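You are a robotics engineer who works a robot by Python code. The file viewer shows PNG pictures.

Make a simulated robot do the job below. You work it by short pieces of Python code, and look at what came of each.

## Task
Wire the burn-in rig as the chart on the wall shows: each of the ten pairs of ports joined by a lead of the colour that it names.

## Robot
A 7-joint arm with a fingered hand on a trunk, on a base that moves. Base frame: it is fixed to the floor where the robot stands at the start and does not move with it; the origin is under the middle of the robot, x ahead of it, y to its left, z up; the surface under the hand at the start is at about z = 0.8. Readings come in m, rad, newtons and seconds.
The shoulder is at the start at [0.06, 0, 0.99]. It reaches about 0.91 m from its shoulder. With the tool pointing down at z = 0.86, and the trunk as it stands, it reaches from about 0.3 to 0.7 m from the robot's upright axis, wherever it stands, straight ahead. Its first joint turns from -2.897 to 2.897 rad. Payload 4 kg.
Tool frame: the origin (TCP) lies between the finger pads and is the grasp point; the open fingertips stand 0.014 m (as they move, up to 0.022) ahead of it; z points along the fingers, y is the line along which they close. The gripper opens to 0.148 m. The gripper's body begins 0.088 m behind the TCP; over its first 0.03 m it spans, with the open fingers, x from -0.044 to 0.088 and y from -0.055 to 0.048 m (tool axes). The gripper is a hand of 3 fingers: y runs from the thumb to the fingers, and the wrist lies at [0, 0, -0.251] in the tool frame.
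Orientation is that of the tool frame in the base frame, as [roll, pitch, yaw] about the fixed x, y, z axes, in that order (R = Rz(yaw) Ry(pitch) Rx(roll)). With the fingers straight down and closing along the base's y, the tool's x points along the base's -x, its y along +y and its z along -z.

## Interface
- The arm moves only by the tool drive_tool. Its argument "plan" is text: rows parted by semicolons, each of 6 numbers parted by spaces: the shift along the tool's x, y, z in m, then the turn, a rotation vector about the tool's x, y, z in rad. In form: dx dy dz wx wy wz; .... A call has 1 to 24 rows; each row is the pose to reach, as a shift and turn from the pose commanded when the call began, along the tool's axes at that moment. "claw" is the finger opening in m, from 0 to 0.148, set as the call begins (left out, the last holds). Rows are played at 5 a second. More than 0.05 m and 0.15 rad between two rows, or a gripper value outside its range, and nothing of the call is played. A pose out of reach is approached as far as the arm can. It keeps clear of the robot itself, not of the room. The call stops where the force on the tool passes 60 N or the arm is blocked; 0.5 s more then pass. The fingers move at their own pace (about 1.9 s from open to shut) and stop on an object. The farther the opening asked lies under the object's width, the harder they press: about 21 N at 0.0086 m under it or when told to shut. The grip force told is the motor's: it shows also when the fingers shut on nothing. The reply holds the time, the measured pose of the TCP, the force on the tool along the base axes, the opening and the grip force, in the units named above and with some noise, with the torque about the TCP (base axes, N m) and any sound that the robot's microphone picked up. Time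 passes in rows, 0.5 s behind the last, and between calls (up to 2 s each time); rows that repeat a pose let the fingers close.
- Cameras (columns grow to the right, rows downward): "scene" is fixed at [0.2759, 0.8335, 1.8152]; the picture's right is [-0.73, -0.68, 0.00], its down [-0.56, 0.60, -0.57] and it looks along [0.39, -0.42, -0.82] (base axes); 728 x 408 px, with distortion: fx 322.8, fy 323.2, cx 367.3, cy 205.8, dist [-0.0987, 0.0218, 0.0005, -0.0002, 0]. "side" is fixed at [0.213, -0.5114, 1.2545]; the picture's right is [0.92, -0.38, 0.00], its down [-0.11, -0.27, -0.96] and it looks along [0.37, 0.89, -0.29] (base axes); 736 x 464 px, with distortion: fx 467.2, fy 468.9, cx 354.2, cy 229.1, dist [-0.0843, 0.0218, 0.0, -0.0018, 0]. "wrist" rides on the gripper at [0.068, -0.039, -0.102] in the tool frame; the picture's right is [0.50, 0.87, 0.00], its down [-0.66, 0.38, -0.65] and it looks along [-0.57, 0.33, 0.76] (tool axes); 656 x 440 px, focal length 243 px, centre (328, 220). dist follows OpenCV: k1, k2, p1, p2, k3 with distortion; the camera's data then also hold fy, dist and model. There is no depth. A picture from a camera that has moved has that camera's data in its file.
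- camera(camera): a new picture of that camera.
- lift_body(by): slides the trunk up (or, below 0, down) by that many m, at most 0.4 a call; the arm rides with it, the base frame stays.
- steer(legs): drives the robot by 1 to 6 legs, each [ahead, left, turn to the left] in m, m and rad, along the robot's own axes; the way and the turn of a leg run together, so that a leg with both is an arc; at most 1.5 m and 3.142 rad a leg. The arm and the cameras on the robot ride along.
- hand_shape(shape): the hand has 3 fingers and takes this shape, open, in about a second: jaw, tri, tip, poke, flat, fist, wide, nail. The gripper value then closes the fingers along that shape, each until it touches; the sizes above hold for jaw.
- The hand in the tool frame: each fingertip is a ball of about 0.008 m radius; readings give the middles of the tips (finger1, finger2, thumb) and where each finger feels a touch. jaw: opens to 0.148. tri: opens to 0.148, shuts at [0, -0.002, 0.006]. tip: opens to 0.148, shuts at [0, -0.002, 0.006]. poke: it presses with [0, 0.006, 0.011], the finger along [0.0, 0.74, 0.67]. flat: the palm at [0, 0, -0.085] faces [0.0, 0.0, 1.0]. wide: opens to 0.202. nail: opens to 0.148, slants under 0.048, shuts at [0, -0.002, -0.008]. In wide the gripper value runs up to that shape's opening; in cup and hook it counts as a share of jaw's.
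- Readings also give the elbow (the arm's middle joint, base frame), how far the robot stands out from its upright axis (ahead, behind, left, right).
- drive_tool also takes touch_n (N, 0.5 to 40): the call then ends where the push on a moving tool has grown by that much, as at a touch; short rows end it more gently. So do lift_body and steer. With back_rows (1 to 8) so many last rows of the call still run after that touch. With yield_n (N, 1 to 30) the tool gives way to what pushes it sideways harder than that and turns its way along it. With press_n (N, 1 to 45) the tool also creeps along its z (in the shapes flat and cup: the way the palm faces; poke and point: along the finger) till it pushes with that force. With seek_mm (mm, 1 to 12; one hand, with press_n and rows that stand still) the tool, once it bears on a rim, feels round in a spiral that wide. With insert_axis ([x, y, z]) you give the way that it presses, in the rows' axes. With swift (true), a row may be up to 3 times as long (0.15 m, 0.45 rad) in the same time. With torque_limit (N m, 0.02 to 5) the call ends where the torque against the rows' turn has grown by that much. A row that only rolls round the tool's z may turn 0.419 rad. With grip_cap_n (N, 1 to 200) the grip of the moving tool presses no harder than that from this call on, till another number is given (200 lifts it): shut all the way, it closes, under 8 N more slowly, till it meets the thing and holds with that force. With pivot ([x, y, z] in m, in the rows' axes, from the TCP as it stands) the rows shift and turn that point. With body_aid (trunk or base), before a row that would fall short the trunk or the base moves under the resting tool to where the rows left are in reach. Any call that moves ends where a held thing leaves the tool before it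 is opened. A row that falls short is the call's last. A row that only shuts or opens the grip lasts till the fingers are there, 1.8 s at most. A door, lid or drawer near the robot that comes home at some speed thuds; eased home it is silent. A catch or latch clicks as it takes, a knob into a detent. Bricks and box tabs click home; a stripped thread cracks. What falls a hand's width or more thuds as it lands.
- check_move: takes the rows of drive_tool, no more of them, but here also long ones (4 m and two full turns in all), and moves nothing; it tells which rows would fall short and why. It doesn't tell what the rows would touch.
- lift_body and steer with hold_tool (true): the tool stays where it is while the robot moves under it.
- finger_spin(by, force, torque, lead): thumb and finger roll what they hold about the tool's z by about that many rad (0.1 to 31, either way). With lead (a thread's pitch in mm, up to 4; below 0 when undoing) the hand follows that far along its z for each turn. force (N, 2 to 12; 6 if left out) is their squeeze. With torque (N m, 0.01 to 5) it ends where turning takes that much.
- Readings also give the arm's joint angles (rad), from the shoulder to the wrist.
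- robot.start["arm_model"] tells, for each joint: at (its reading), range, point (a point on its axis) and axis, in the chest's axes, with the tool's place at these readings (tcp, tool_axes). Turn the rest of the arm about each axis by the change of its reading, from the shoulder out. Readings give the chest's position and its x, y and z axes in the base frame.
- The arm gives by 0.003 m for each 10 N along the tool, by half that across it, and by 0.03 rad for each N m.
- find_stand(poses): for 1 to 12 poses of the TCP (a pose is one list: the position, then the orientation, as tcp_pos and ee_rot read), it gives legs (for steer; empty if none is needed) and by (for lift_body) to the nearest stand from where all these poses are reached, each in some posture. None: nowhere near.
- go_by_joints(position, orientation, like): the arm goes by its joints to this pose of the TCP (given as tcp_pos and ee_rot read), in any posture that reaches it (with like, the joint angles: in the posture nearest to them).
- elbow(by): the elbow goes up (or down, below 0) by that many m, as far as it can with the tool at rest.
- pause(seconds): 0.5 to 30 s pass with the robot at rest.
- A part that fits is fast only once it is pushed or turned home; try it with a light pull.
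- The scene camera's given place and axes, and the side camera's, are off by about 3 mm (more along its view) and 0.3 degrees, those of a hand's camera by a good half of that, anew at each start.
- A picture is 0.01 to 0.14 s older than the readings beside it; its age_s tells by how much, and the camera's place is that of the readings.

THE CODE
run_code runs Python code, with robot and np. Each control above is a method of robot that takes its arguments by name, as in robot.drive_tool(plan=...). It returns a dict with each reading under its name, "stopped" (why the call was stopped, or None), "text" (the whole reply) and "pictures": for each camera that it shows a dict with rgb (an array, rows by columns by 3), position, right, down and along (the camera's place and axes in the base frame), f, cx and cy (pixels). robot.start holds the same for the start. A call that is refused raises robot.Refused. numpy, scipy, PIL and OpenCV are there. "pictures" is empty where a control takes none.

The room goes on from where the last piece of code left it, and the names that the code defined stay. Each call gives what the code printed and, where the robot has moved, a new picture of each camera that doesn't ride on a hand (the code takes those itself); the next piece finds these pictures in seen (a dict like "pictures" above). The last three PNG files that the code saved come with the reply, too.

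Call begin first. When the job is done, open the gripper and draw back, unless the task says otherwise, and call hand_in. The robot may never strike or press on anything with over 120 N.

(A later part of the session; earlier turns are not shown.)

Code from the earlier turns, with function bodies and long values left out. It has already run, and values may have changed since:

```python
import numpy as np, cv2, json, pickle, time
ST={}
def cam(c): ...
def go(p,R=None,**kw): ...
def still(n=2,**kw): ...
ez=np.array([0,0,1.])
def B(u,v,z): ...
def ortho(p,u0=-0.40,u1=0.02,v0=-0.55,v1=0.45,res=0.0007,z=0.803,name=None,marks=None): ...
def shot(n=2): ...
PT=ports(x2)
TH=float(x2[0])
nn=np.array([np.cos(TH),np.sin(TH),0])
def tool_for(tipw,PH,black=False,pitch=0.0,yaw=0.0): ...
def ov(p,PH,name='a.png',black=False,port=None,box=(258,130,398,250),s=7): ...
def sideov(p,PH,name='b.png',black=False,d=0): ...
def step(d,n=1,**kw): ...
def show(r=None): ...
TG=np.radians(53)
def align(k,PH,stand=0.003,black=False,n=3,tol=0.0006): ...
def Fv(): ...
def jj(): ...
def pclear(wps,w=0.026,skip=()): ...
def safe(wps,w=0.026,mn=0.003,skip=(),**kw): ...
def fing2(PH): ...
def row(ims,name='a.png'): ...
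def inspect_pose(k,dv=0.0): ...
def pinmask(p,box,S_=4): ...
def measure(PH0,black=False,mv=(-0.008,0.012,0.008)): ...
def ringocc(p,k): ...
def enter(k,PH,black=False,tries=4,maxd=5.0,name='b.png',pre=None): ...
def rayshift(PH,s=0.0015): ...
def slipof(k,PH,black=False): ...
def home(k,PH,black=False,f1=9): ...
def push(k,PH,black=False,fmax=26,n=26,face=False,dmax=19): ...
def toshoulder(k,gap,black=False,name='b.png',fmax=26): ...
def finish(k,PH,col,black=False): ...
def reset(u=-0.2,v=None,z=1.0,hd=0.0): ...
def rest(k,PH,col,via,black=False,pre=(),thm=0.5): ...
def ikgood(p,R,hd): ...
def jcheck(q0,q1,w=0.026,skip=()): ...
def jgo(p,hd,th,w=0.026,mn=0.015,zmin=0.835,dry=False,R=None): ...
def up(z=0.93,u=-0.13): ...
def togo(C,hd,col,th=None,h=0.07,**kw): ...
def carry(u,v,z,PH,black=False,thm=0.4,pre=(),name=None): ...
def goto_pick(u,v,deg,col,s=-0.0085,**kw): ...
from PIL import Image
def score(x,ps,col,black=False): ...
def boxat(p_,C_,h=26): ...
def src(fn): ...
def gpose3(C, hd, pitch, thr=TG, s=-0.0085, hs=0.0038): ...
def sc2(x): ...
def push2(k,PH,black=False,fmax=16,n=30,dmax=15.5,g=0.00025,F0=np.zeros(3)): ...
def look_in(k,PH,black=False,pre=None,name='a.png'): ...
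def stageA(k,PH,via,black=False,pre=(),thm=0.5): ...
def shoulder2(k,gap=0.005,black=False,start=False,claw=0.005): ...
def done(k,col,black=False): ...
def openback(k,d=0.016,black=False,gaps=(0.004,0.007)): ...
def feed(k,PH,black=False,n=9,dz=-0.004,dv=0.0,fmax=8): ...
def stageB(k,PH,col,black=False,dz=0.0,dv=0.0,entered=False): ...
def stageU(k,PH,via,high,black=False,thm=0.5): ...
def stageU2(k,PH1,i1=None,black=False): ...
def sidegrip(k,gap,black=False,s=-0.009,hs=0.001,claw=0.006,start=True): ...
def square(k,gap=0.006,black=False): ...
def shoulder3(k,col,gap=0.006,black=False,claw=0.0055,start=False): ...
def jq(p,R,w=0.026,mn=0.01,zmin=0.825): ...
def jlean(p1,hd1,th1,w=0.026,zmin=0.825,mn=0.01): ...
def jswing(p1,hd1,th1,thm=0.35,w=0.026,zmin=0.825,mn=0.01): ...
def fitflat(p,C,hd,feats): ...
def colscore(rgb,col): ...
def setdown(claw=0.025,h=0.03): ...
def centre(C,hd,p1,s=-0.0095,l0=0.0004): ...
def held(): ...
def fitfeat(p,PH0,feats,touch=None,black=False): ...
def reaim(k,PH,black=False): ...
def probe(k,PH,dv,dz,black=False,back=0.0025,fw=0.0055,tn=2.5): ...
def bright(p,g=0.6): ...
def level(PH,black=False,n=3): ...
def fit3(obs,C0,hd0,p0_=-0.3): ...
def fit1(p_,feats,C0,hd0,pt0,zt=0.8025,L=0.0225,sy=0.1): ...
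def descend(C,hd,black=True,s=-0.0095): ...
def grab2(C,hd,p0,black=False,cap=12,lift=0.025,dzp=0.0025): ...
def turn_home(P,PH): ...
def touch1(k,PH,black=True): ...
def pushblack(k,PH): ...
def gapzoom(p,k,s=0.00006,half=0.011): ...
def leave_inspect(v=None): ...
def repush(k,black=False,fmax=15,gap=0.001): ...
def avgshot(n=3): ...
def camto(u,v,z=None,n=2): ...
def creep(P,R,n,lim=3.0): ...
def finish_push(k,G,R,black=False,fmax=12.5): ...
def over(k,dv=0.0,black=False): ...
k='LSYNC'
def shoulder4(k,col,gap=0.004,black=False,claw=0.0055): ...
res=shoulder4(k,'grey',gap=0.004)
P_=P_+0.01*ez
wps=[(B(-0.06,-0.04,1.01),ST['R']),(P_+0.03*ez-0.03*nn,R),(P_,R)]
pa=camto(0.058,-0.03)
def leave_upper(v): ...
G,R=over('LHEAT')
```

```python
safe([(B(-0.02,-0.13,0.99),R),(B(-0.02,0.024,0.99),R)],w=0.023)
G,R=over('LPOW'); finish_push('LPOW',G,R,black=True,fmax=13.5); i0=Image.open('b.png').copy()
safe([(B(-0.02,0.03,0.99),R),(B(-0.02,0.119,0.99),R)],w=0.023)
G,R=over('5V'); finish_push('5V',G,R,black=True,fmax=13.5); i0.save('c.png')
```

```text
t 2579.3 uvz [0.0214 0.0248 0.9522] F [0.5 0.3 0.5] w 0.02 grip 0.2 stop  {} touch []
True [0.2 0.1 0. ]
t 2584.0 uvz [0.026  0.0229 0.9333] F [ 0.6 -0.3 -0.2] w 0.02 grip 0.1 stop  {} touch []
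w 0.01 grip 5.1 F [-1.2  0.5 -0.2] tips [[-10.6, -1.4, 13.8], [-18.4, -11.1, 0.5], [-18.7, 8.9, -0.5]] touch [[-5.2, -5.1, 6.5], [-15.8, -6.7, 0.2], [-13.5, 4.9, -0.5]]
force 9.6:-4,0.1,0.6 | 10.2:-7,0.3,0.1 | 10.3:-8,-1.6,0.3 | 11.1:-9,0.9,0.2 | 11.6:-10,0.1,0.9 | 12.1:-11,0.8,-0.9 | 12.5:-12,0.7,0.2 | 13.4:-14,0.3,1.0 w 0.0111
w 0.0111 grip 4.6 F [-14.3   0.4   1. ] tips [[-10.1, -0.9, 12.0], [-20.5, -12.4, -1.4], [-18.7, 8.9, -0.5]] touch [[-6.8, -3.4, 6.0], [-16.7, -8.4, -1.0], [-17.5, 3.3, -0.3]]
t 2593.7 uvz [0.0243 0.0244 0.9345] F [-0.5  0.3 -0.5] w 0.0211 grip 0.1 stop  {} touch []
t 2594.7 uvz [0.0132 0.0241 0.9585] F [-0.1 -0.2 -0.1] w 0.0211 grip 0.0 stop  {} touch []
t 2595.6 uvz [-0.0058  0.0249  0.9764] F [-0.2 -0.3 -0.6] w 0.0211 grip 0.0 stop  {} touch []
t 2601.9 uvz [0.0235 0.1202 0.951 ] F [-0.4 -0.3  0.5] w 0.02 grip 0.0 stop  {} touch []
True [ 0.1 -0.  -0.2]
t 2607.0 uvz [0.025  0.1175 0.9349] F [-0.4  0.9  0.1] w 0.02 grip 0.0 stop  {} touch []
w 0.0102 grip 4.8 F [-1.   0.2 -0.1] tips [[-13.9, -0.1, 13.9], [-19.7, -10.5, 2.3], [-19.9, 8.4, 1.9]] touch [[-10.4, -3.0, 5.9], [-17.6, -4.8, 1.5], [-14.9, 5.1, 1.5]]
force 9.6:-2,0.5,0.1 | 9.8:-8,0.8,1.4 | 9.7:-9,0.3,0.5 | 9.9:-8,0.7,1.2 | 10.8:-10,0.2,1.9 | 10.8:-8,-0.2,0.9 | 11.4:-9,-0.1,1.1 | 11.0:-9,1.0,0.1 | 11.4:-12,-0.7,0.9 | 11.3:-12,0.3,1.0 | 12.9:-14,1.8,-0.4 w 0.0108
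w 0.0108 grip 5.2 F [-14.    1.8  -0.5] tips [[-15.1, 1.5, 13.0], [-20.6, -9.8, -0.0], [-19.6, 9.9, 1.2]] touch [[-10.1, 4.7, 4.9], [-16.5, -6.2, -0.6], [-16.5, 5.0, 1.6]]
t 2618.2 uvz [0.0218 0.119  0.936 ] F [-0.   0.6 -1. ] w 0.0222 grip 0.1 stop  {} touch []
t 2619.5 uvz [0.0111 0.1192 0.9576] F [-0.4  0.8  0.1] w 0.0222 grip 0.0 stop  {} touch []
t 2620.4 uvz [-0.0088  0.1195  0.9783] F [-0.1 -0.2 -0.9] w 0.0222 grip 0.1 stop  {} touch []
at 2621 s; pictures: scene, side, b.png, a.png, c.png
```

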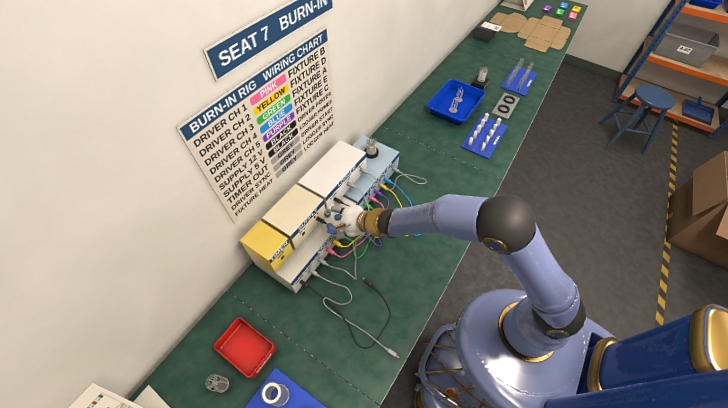

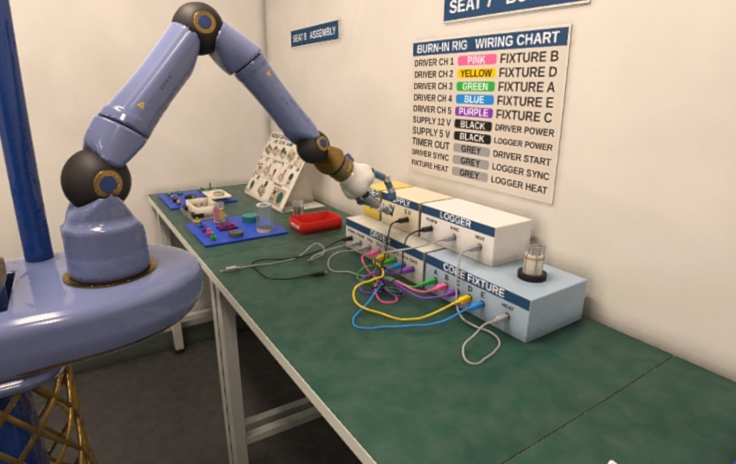

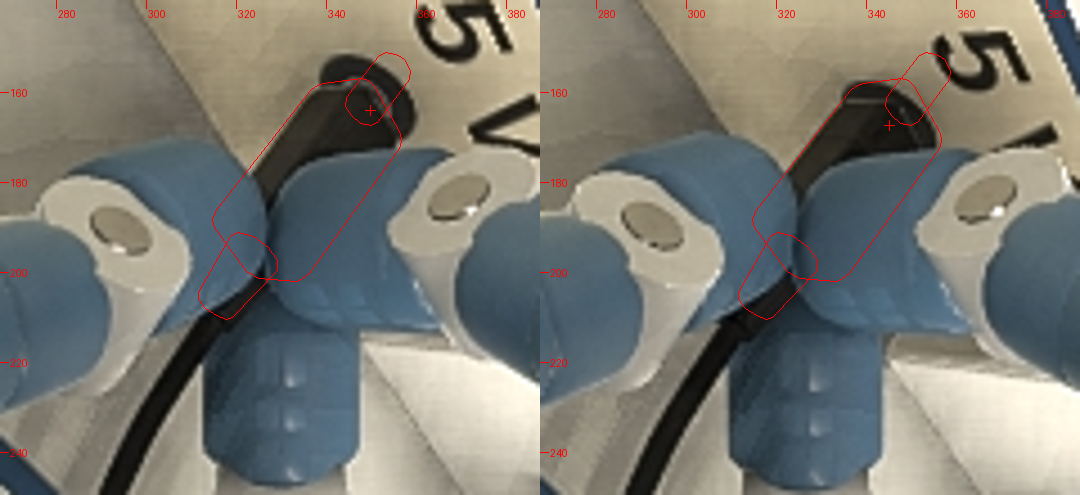

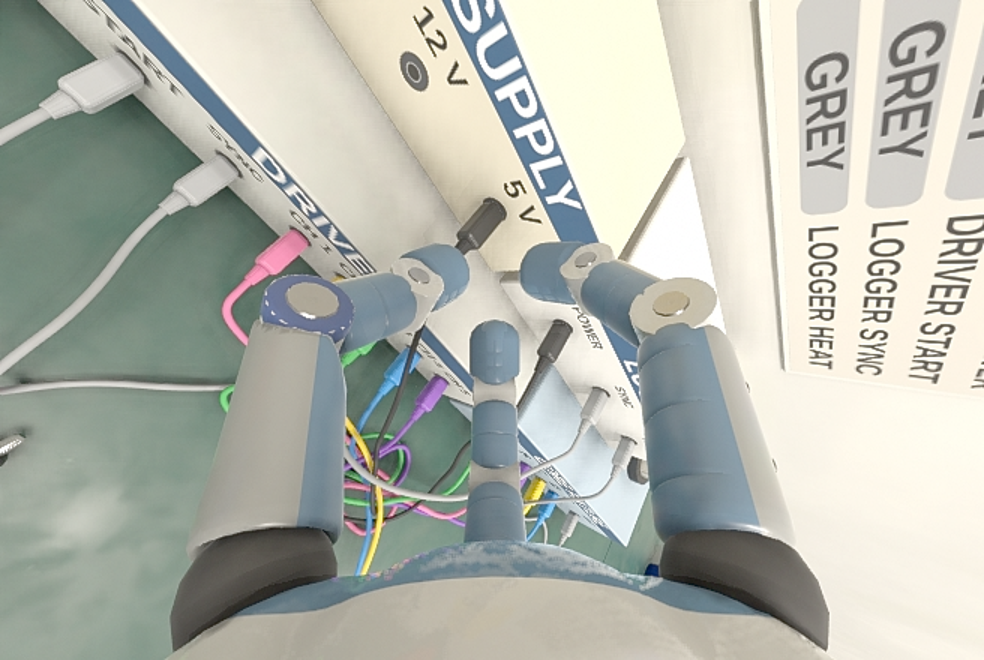

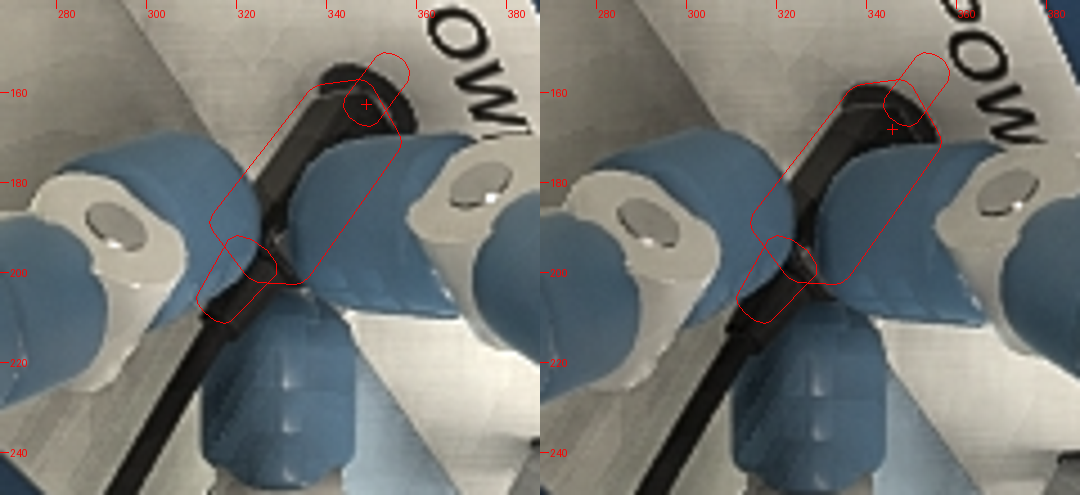

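```python
safe([(B(-0.08,0.14,0.99),ST['R'])],w=0.023)
jswing(B(-0.27,0.27,0.91),TH,0.45); jj()
p=shot(); Image.fromarray(bright(p)['rgb']).resize((1312,880)).save('c.png')
ortho(p,name='a.png',v0=0.1,v1=0.45)
```

```text
q [-0.614, 0.325, -0.052, 2.375, -1.309, 0.229, 2.878] elbow [-0.53  0.18  1.41]
at 2624 s; pictures: scene, side, c.png, a.png
```

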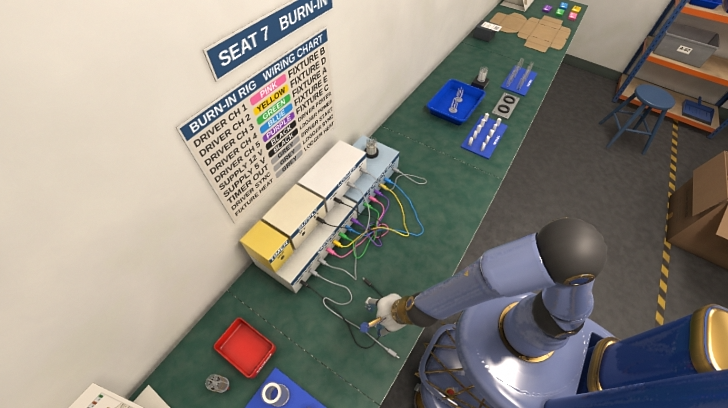

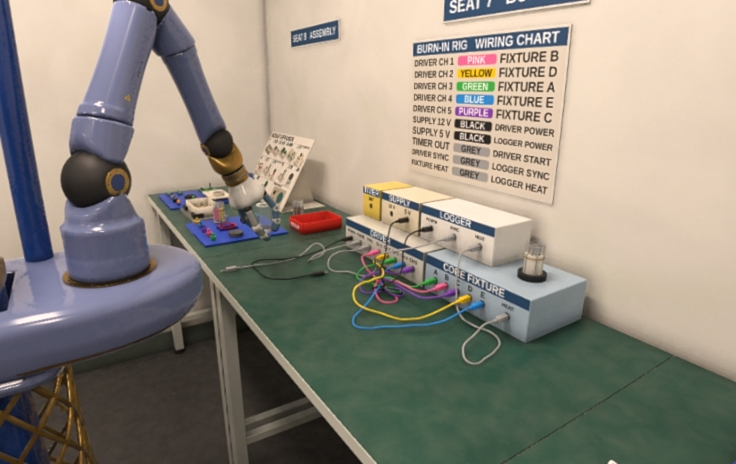

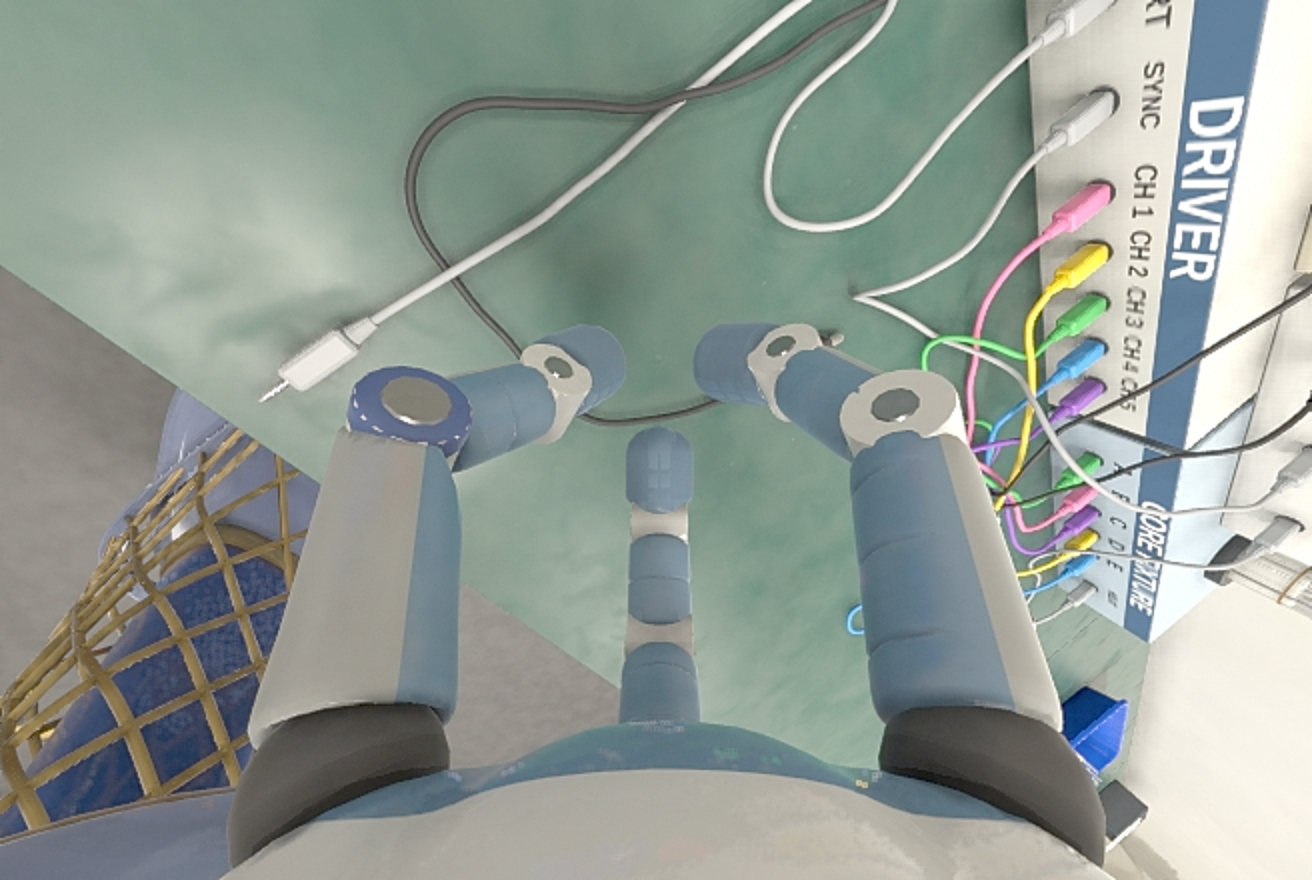

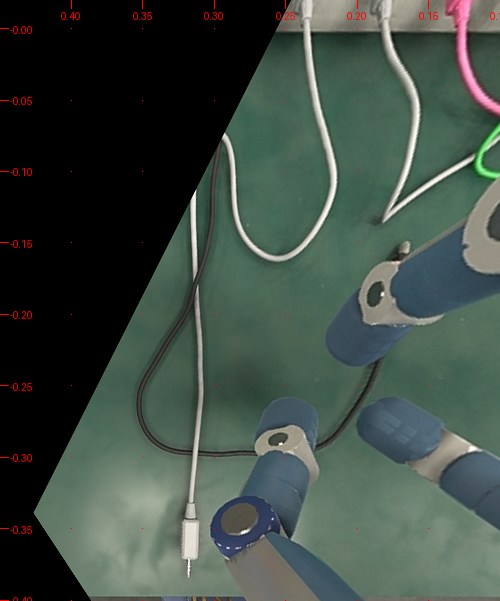

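```python
jswing(B(-0.16,0.25,0.97),TH,TG); jj()
C,hd,p0=goto_pick(-0.354,0.318,179,'grey'); print(np.degrees(hd-TH))
```

```text
q [-0.52, 0.379, -0.038, 2.358, 0.738, -0.579, 0.724] elbow [-0.51  0.18  1.4 ]
fit [-0.3531  0.3185  0.806 ] 177.5 q 0.78
q [-0.396, 1.173, 0.052, 1.201, 0.314, 1.635, -1.761] elbow [-0.35  0.23  1.2 ]
centre by [2.5 0.1] q 0.56 dyaw 0.3 F [-0.1 -0.5  0.1]
t 2641.4 uvz [-0.3462  0.3177  0.8211] F [ 0.1 -1.5  3.2] w 0.0257 grip 0.0 stop  {} touch [0, 0, 1]
[[10.2, 0.7, 29.0], [-9.4, -16.7, 4.2], [-9.3, 18.9, 4.4]] [None, None, [-0.0047, -0.0212, 0.0155]]
178.09099499217118
at 2641 s; pictures: scene, side, b.png
```

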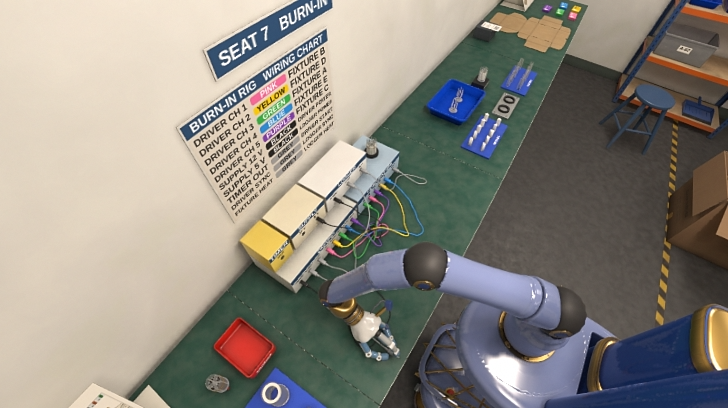

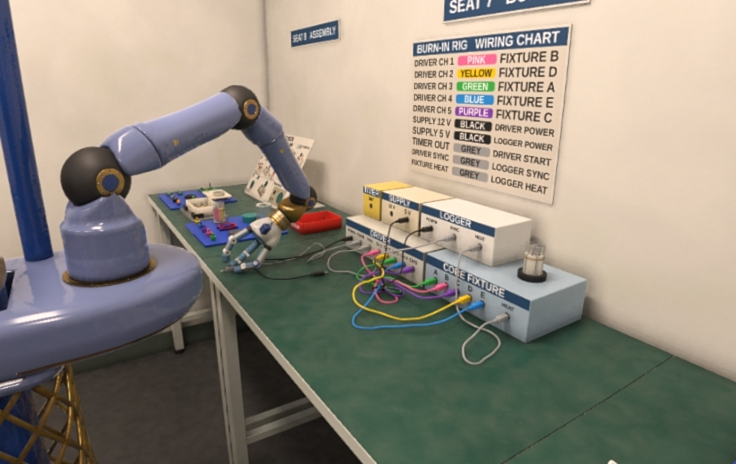

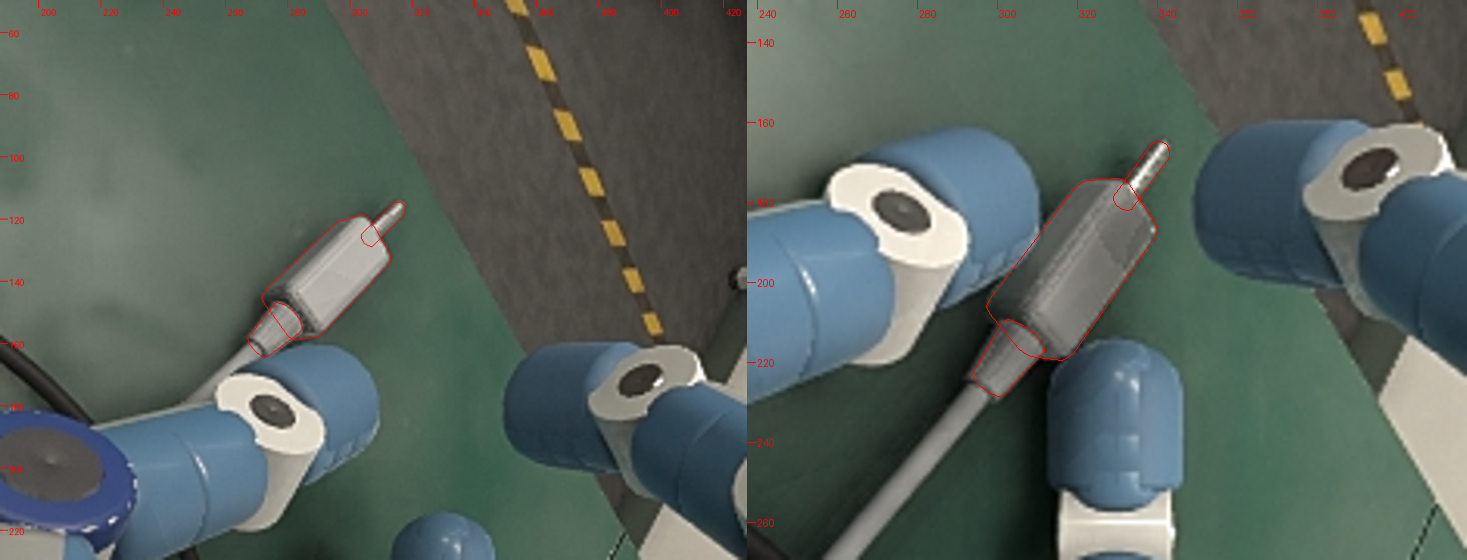

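```python
p2=centre(C,hd,p0,s=-0.0105,l0=0)
PH,p,ia,ib=grab2(C,hd,p2); row([ia,ib]); show()
```

```text
shift -1.2 -1.1
[[9.5, -0.0, 28.0], [-10.2, -17.4, 3.1], [-10.3, 18.7, 4.1]]
w 0.0152 grip 12.4 F [ 0.8 -1.9 15.3] tips [[-4.4, 0.7, 12.9], [-8.2, -11.4, 2.4], [-8.5, 10.8, 2.4]] touch [[-0.4, 0.9, 5.2], [-8.9, -6.4, 2.6], [-7.4, 7.1, -0.2]]
pinch at [-9.1  1.1  0.1]
w 0.014 grip 9.8 F [ 0.1 -0.2 -0.1] tips [[-7.3, 1.1, 10.3], [-9.6, -11.8, -0.1], [-9.5, 11.5, -0.2]] touch [[-3.6, 0.1, 3.4], [-8.9, -5.8, 0.6], [-9.2, 5.2, 0.3]]
t 2654.0 uvz [-0.3452  0.3172  0.8377] F [ 0.1 -0.2 -0.1] w 0.014 grip 9.8 stop  {} touch [1, 1, 1]
at 2654 s; pictures: scene, side, a.png
```

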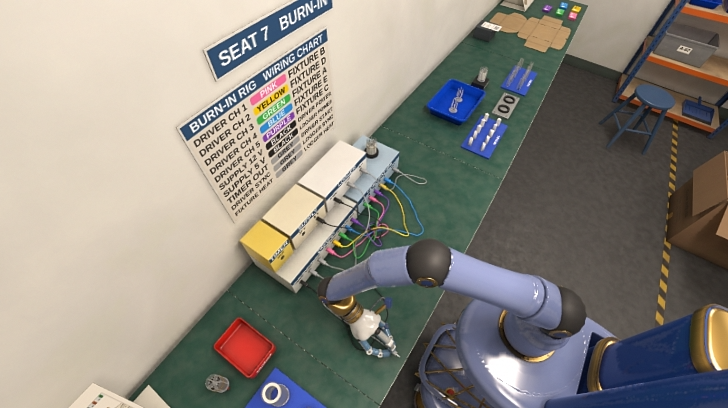

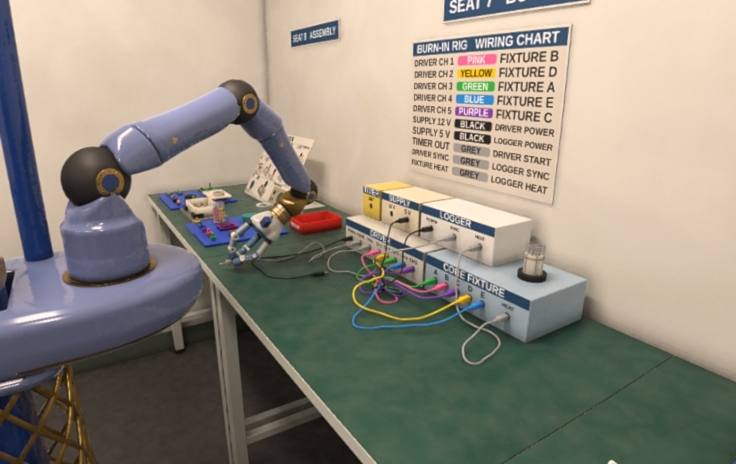

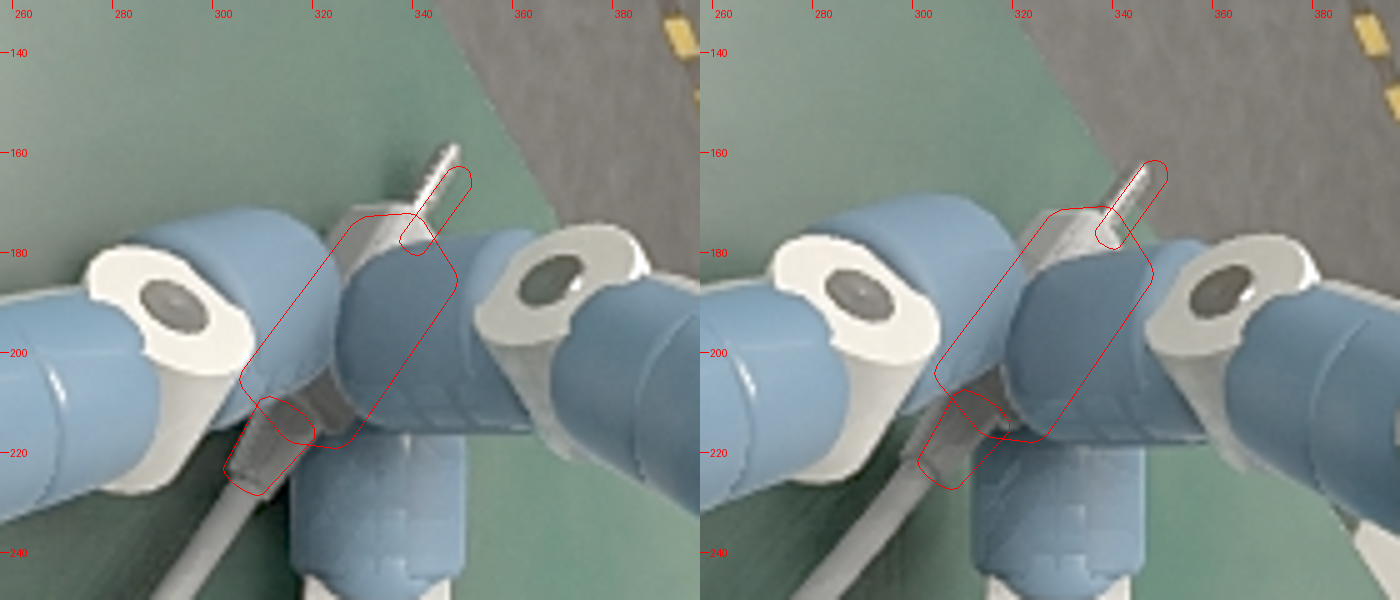

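```python
k='TOUT'
step(ez*0.05+0.015*nn,4)
turn_home(B(-0.15,0.35,0.92),PH)
ortho(cam('scene'),name='a.png',v0=-0.0,v1=0.55); p=shot(0); Image.fromarray(bright(p)['rgb']).resize((984,660)).save('b.png')
```

```text
w 0.0132 grip 12.3 F [-0.5  0.1 -0.1] tips [[-7.9, 0.6, 9.4], [-8.0, -10.9, 0.8], [-8.4, 11.2, 0.4]] touch [[-6.0, 0.1, 3.3], [-8.1, -6.3, 1.3], [-8.7, 6.7, 0.9]]
q [-0.721, 0.627, -0.023, 2.124, 1.005, -0.654, 0.635] elbow [-0.47  0.25  1.35]
at 2664 s; pictures: scene, side, a.png, b.png
```

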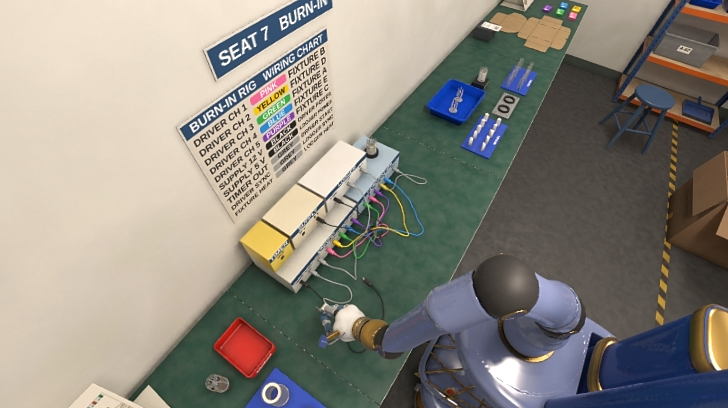

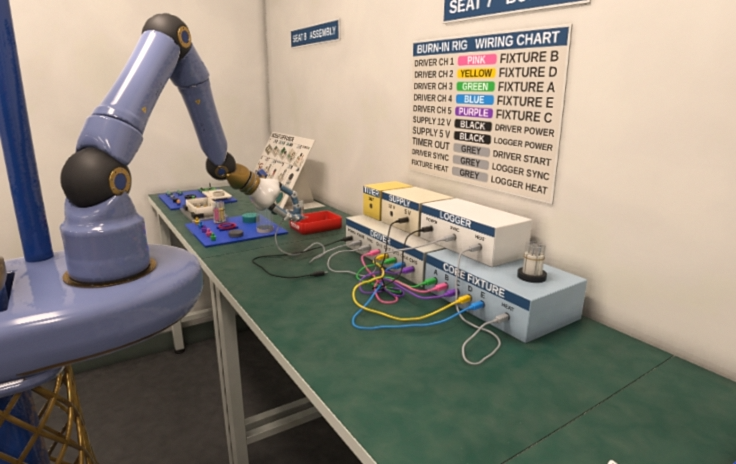

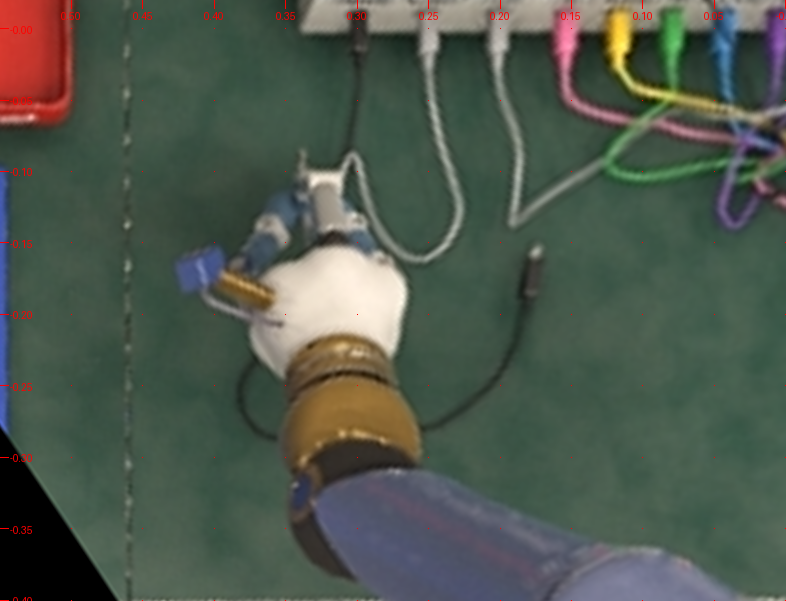

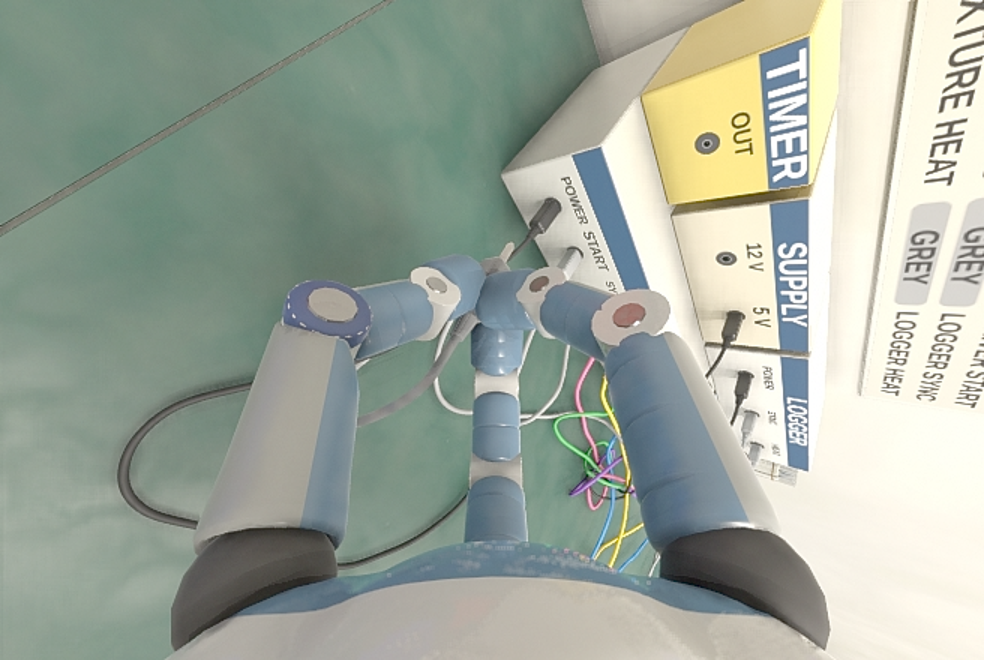

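```python
R=ST['R'].copy()
ok=creep(B(-0.05,0.30,0.975),R,8,lim=2.5); print(ok,Fv()); fing2(PH)
ok=creep(B(-0.03,0.29,1.01),R,3,lim=2.5); print(ok,Fv())
ok=creep(B(-0.05,0.29,0.965),R,3,lim=2.5); fing2(PH)
p=shot(); ov(bright(p),PH,'a.png',False,box=(290,150,370,240),s=8); sideov(p,PH,'b.png',False)
```

```text
True [-0.5 -0.7 -0.3]
w 0.0105 grip 11.7 F [-0.5 -0.7 -0.3] tips [[-8.2, 1.2, 9.9], [-8.8, -10.5, 1.0], [-8.4, 11.2, 0.4]] touch [[-6.1, 0.7, 2.2], [-8.6, -5.0, 2.1], [-7.8, 6.2, 0.2]]
True [0.2 0.5 0.5]
w 0.0113 grip 12.3 F [ 0.5 -0.1 -0.6] tips [[-8.2, 1.2, 9.9], [-8.8, -10.5, 1.0], [-8.4, 11.2, 0.4]] touch [[-5.9, 1.0, 2.1], [-8.5, -5.4, 1.2], [-9.1, 6.3, 1.1]]
at 2679 s; pictures: scene, side, a.png, b.png
```

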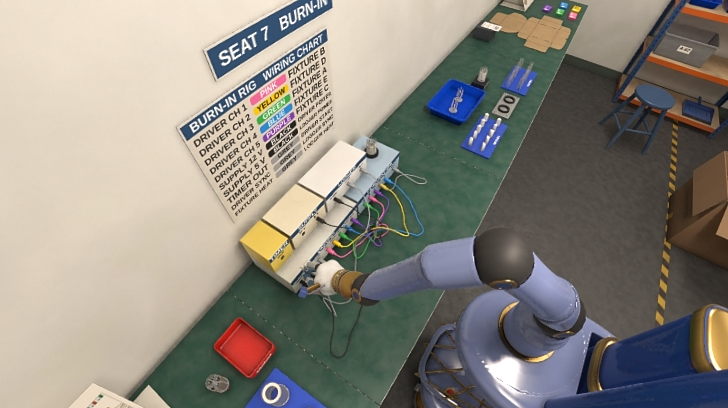

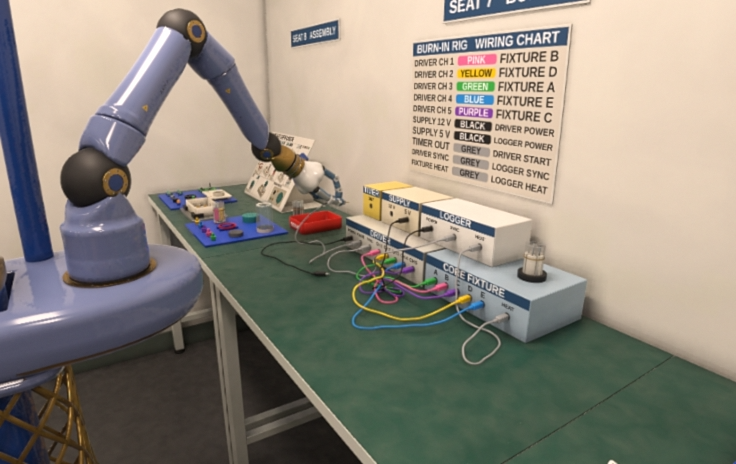

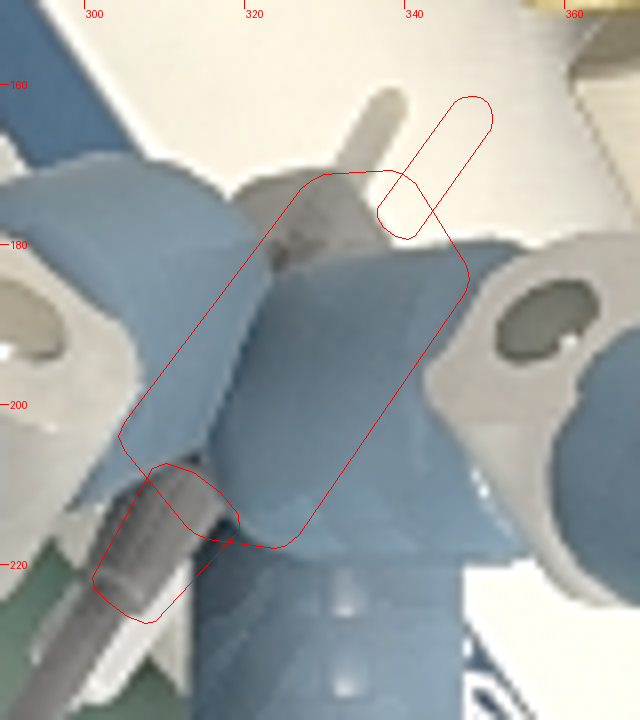

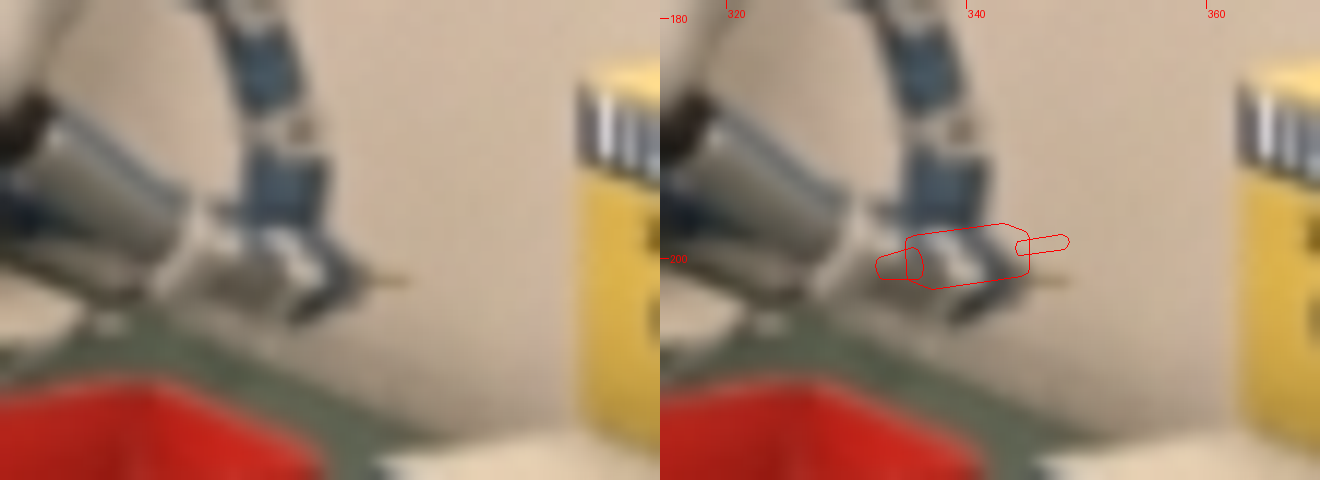

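```python
PH1=fitfeat(p,PH,[(0.026,(338.3,162.0)),(-0.014,(311.5,209.5)),(-0.023,(303.8,222.8))])
ov(bright(p),PH1,'a.png',False,box=(290,150,370,240),s=8); sideov(p,PH1,'b.png',False); fing2(PH1)
```

```text
d [ 0.7  0.9 -4.4] [ 2.  -7.5] res [ 0.2  0.1 -0.2  0.6  0.5 -0.2  0.9 -1.6  0.2  0.3 -0.5] axis yaw,pitch [ 2.9 -7.7] tip [-0.0148  0.2917  0.9472]
w 0.0113 grip 11.8 F [ 0.2 -0.5 -0.2] tips [[-10.7, 0.6, 13.1], [-10.6, -11.2, 4.1], [-9.3, 10.5, 3.6]] touch [[-7.0, 0.0, 4.8], [-11.0, -5.9, 4.5], [-8.9, 6.3, 4.6]]
at 2679 s; pictures: a.png, b.png
```

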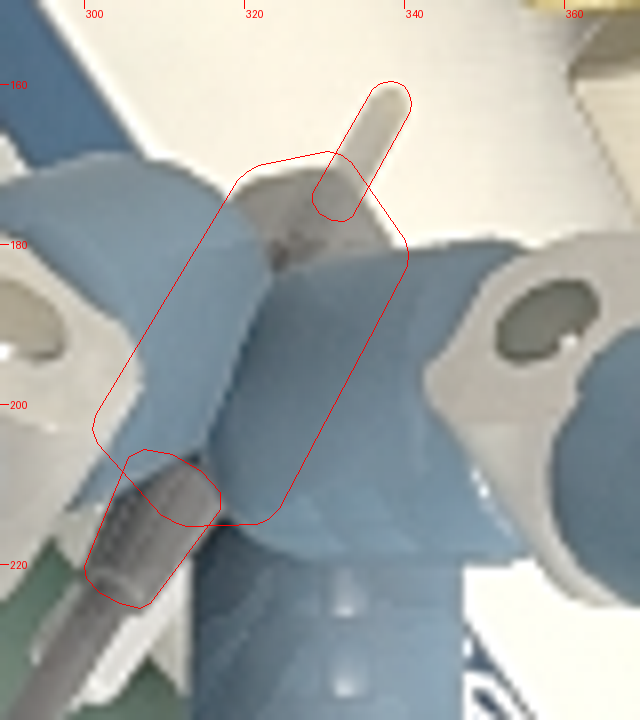

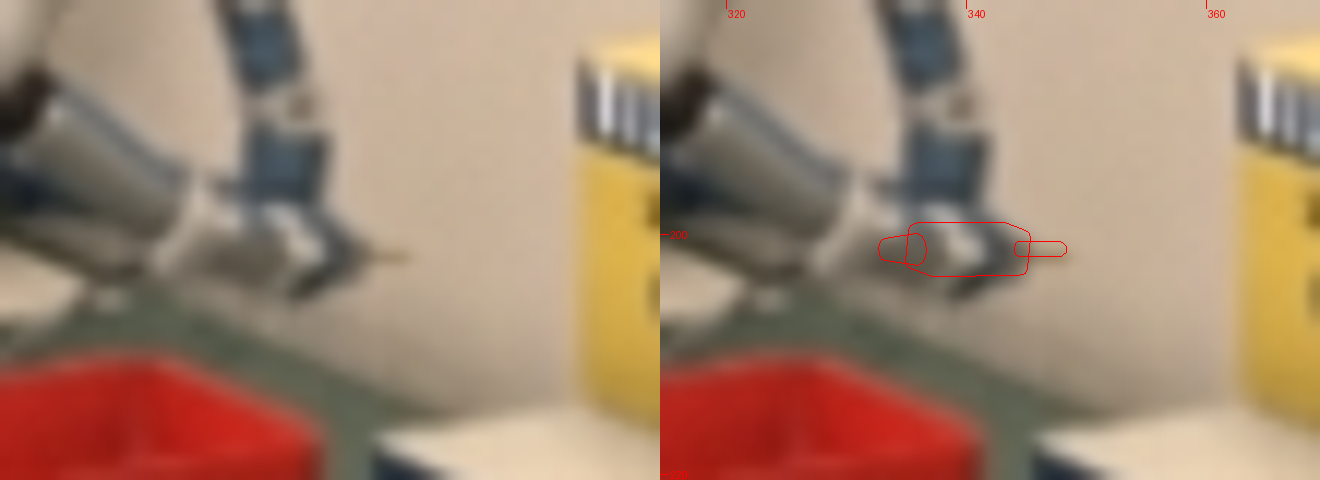

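```python
PH2=rayshift(PH1); print((PH2[0]-PH1[0])*1e3)
G,R=tool_for(PT[k]-0.004*nn,PH2,False)
safe([(G-0.035*nn+0.012*ez,R),(G-0.012*nn,R)],w=0.014,step=0.008,astep=0.05,mn=0.0)
go(G-0.002*nn,R,step=0.005,quiet=True); align(k,PH2,0.004,False,n=3); show(); jj()
p=look_in(k,PH2,False)
```

```text
[-0.5587  0.3937  1.3353]
port seen off [0.  1.4 0.2] tip err [-1.6 -0.   1.5]
port seen off [-0.   0.8  0.8] tip err [ 0.4 -0.7 -0.1]
t 2683.7 uvz [0.0172 0.2895 0.9384] F [-0.   0.2 -0.2] w 0.0114 grip 12.0 stop  {} touch [1, 1, 1]
q [-0.469, 0.822, -0.07, 1.721, 0.812, -0.534, 0.613] elbow [-0.4   0.22  1.31]
w 0.0111 grip 12.1 F [-0.2  0.1 -0.1] tips [[-11.7, 1.3, 14.0], [-11.6, -10.5, 5.0], [-10.5, 11.7, 4.8]] touch [[-9.3, 1.0, 6.8], [-11.2, -5.3, 4.7], [-10.4, 6.5, 5.9]]
at 2684 s; pictures: scene, side, a.png
```

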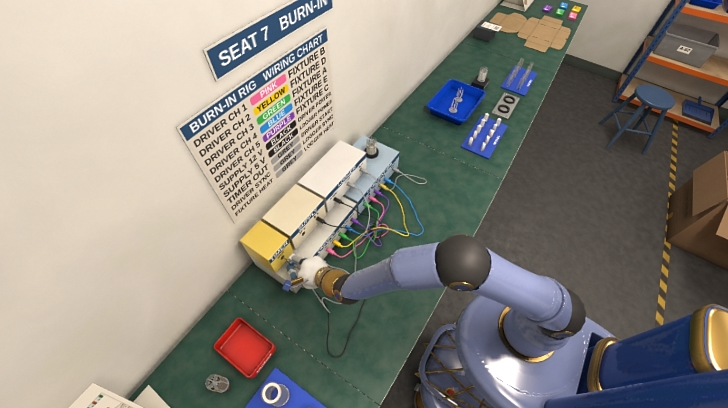

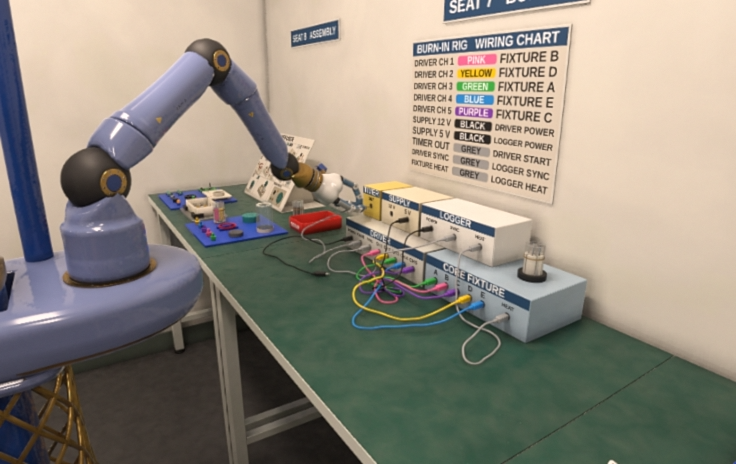

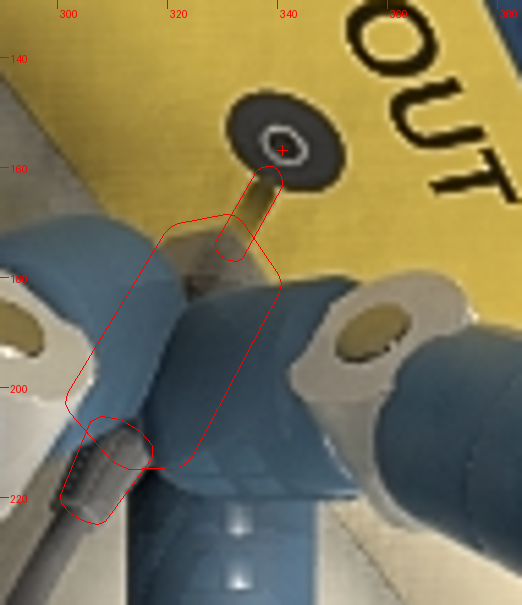

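```python
res=stageB(k,PH2,'grey'); print(res)
```

```text
depth -0.7 [-1.1  0.2 -0.3] miss v,z [-1.2 -1. ] ring 0.04
depth 3.9 [-0.6  0.3 -0.2] miss v,z [2.9 3.8] ring -0.02
entered True ring 0.01
force 4.4:-3,-0.5,0.0 | 4.5:-4,1.1,0.5 | 6.1:-3,0.3,0.5 | 7.2:-4,-0.0,0.6 | 7.6:-6,0.7,0.2 | 9.5:-7,0.1,0.6 | 9.5:-8,-0.2,1.8 | 8.2:-8,-0.7,0.7 | 9.3:-11,-0.8,0.1 | 9.7:-12,-1.0,-0.7 | 10.9:-14,-1.5,0.8 w 0.0124
w 0.0124 grip 12.1 F [-13.6  -1.5   0.8] tips [[-13.5, 0.8, 13.6], [-12.4, -10.7, 4.1], [-10.3, 11.0, 4.4]] touch [[-9.4, 2.7, 6.0], [-11.7, -5.0, 4.0], [-10.6, 6.0, 5.7]]
force
at 2701 s; pictures: scene, side, c.png, b.png
```

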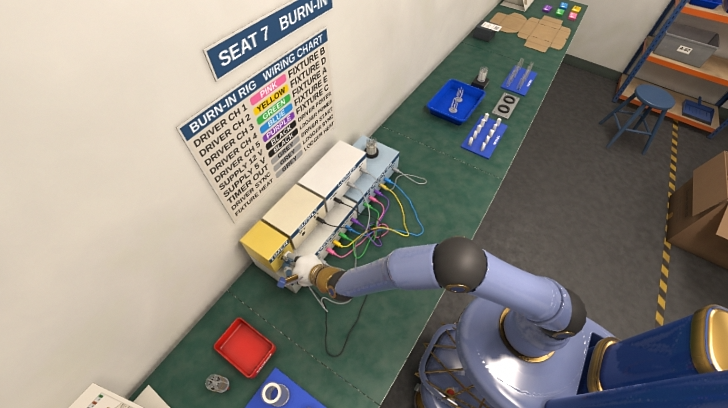

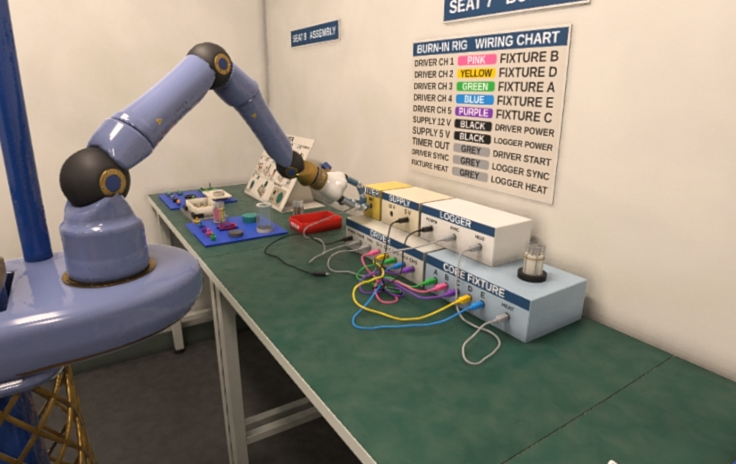

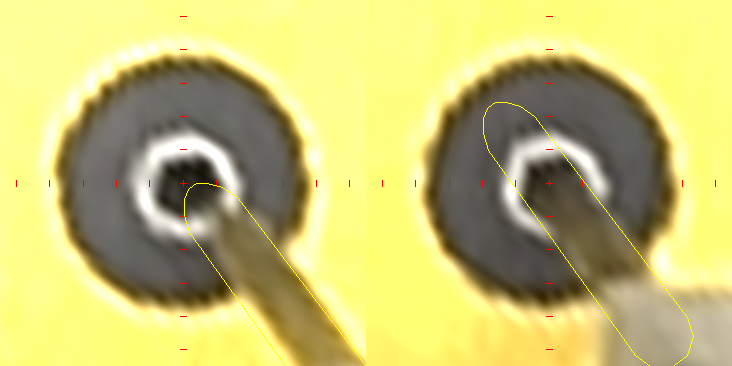

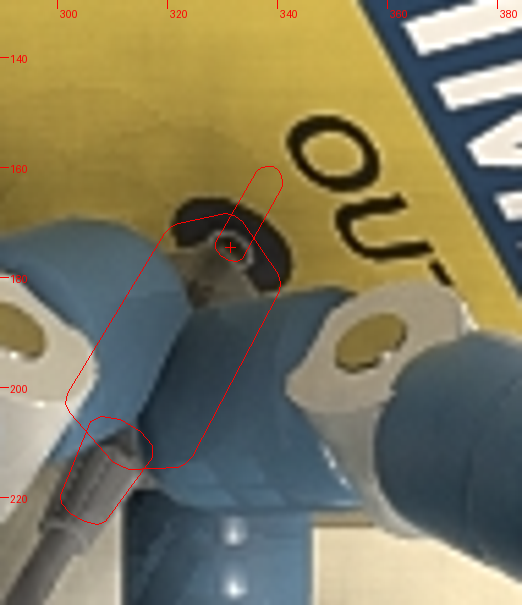

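```python
p=openback(k,0.012,gaps=(0.003,0.005,0.007))
```

```text
t 2704.9 uvz [0.0202 0.2921 0.9404] F [ 0.  -0.1  0.2] w 0.0213 grip 0.1 stop  {} touch []
at 2705 s; pictures: scene, side, a.png
```

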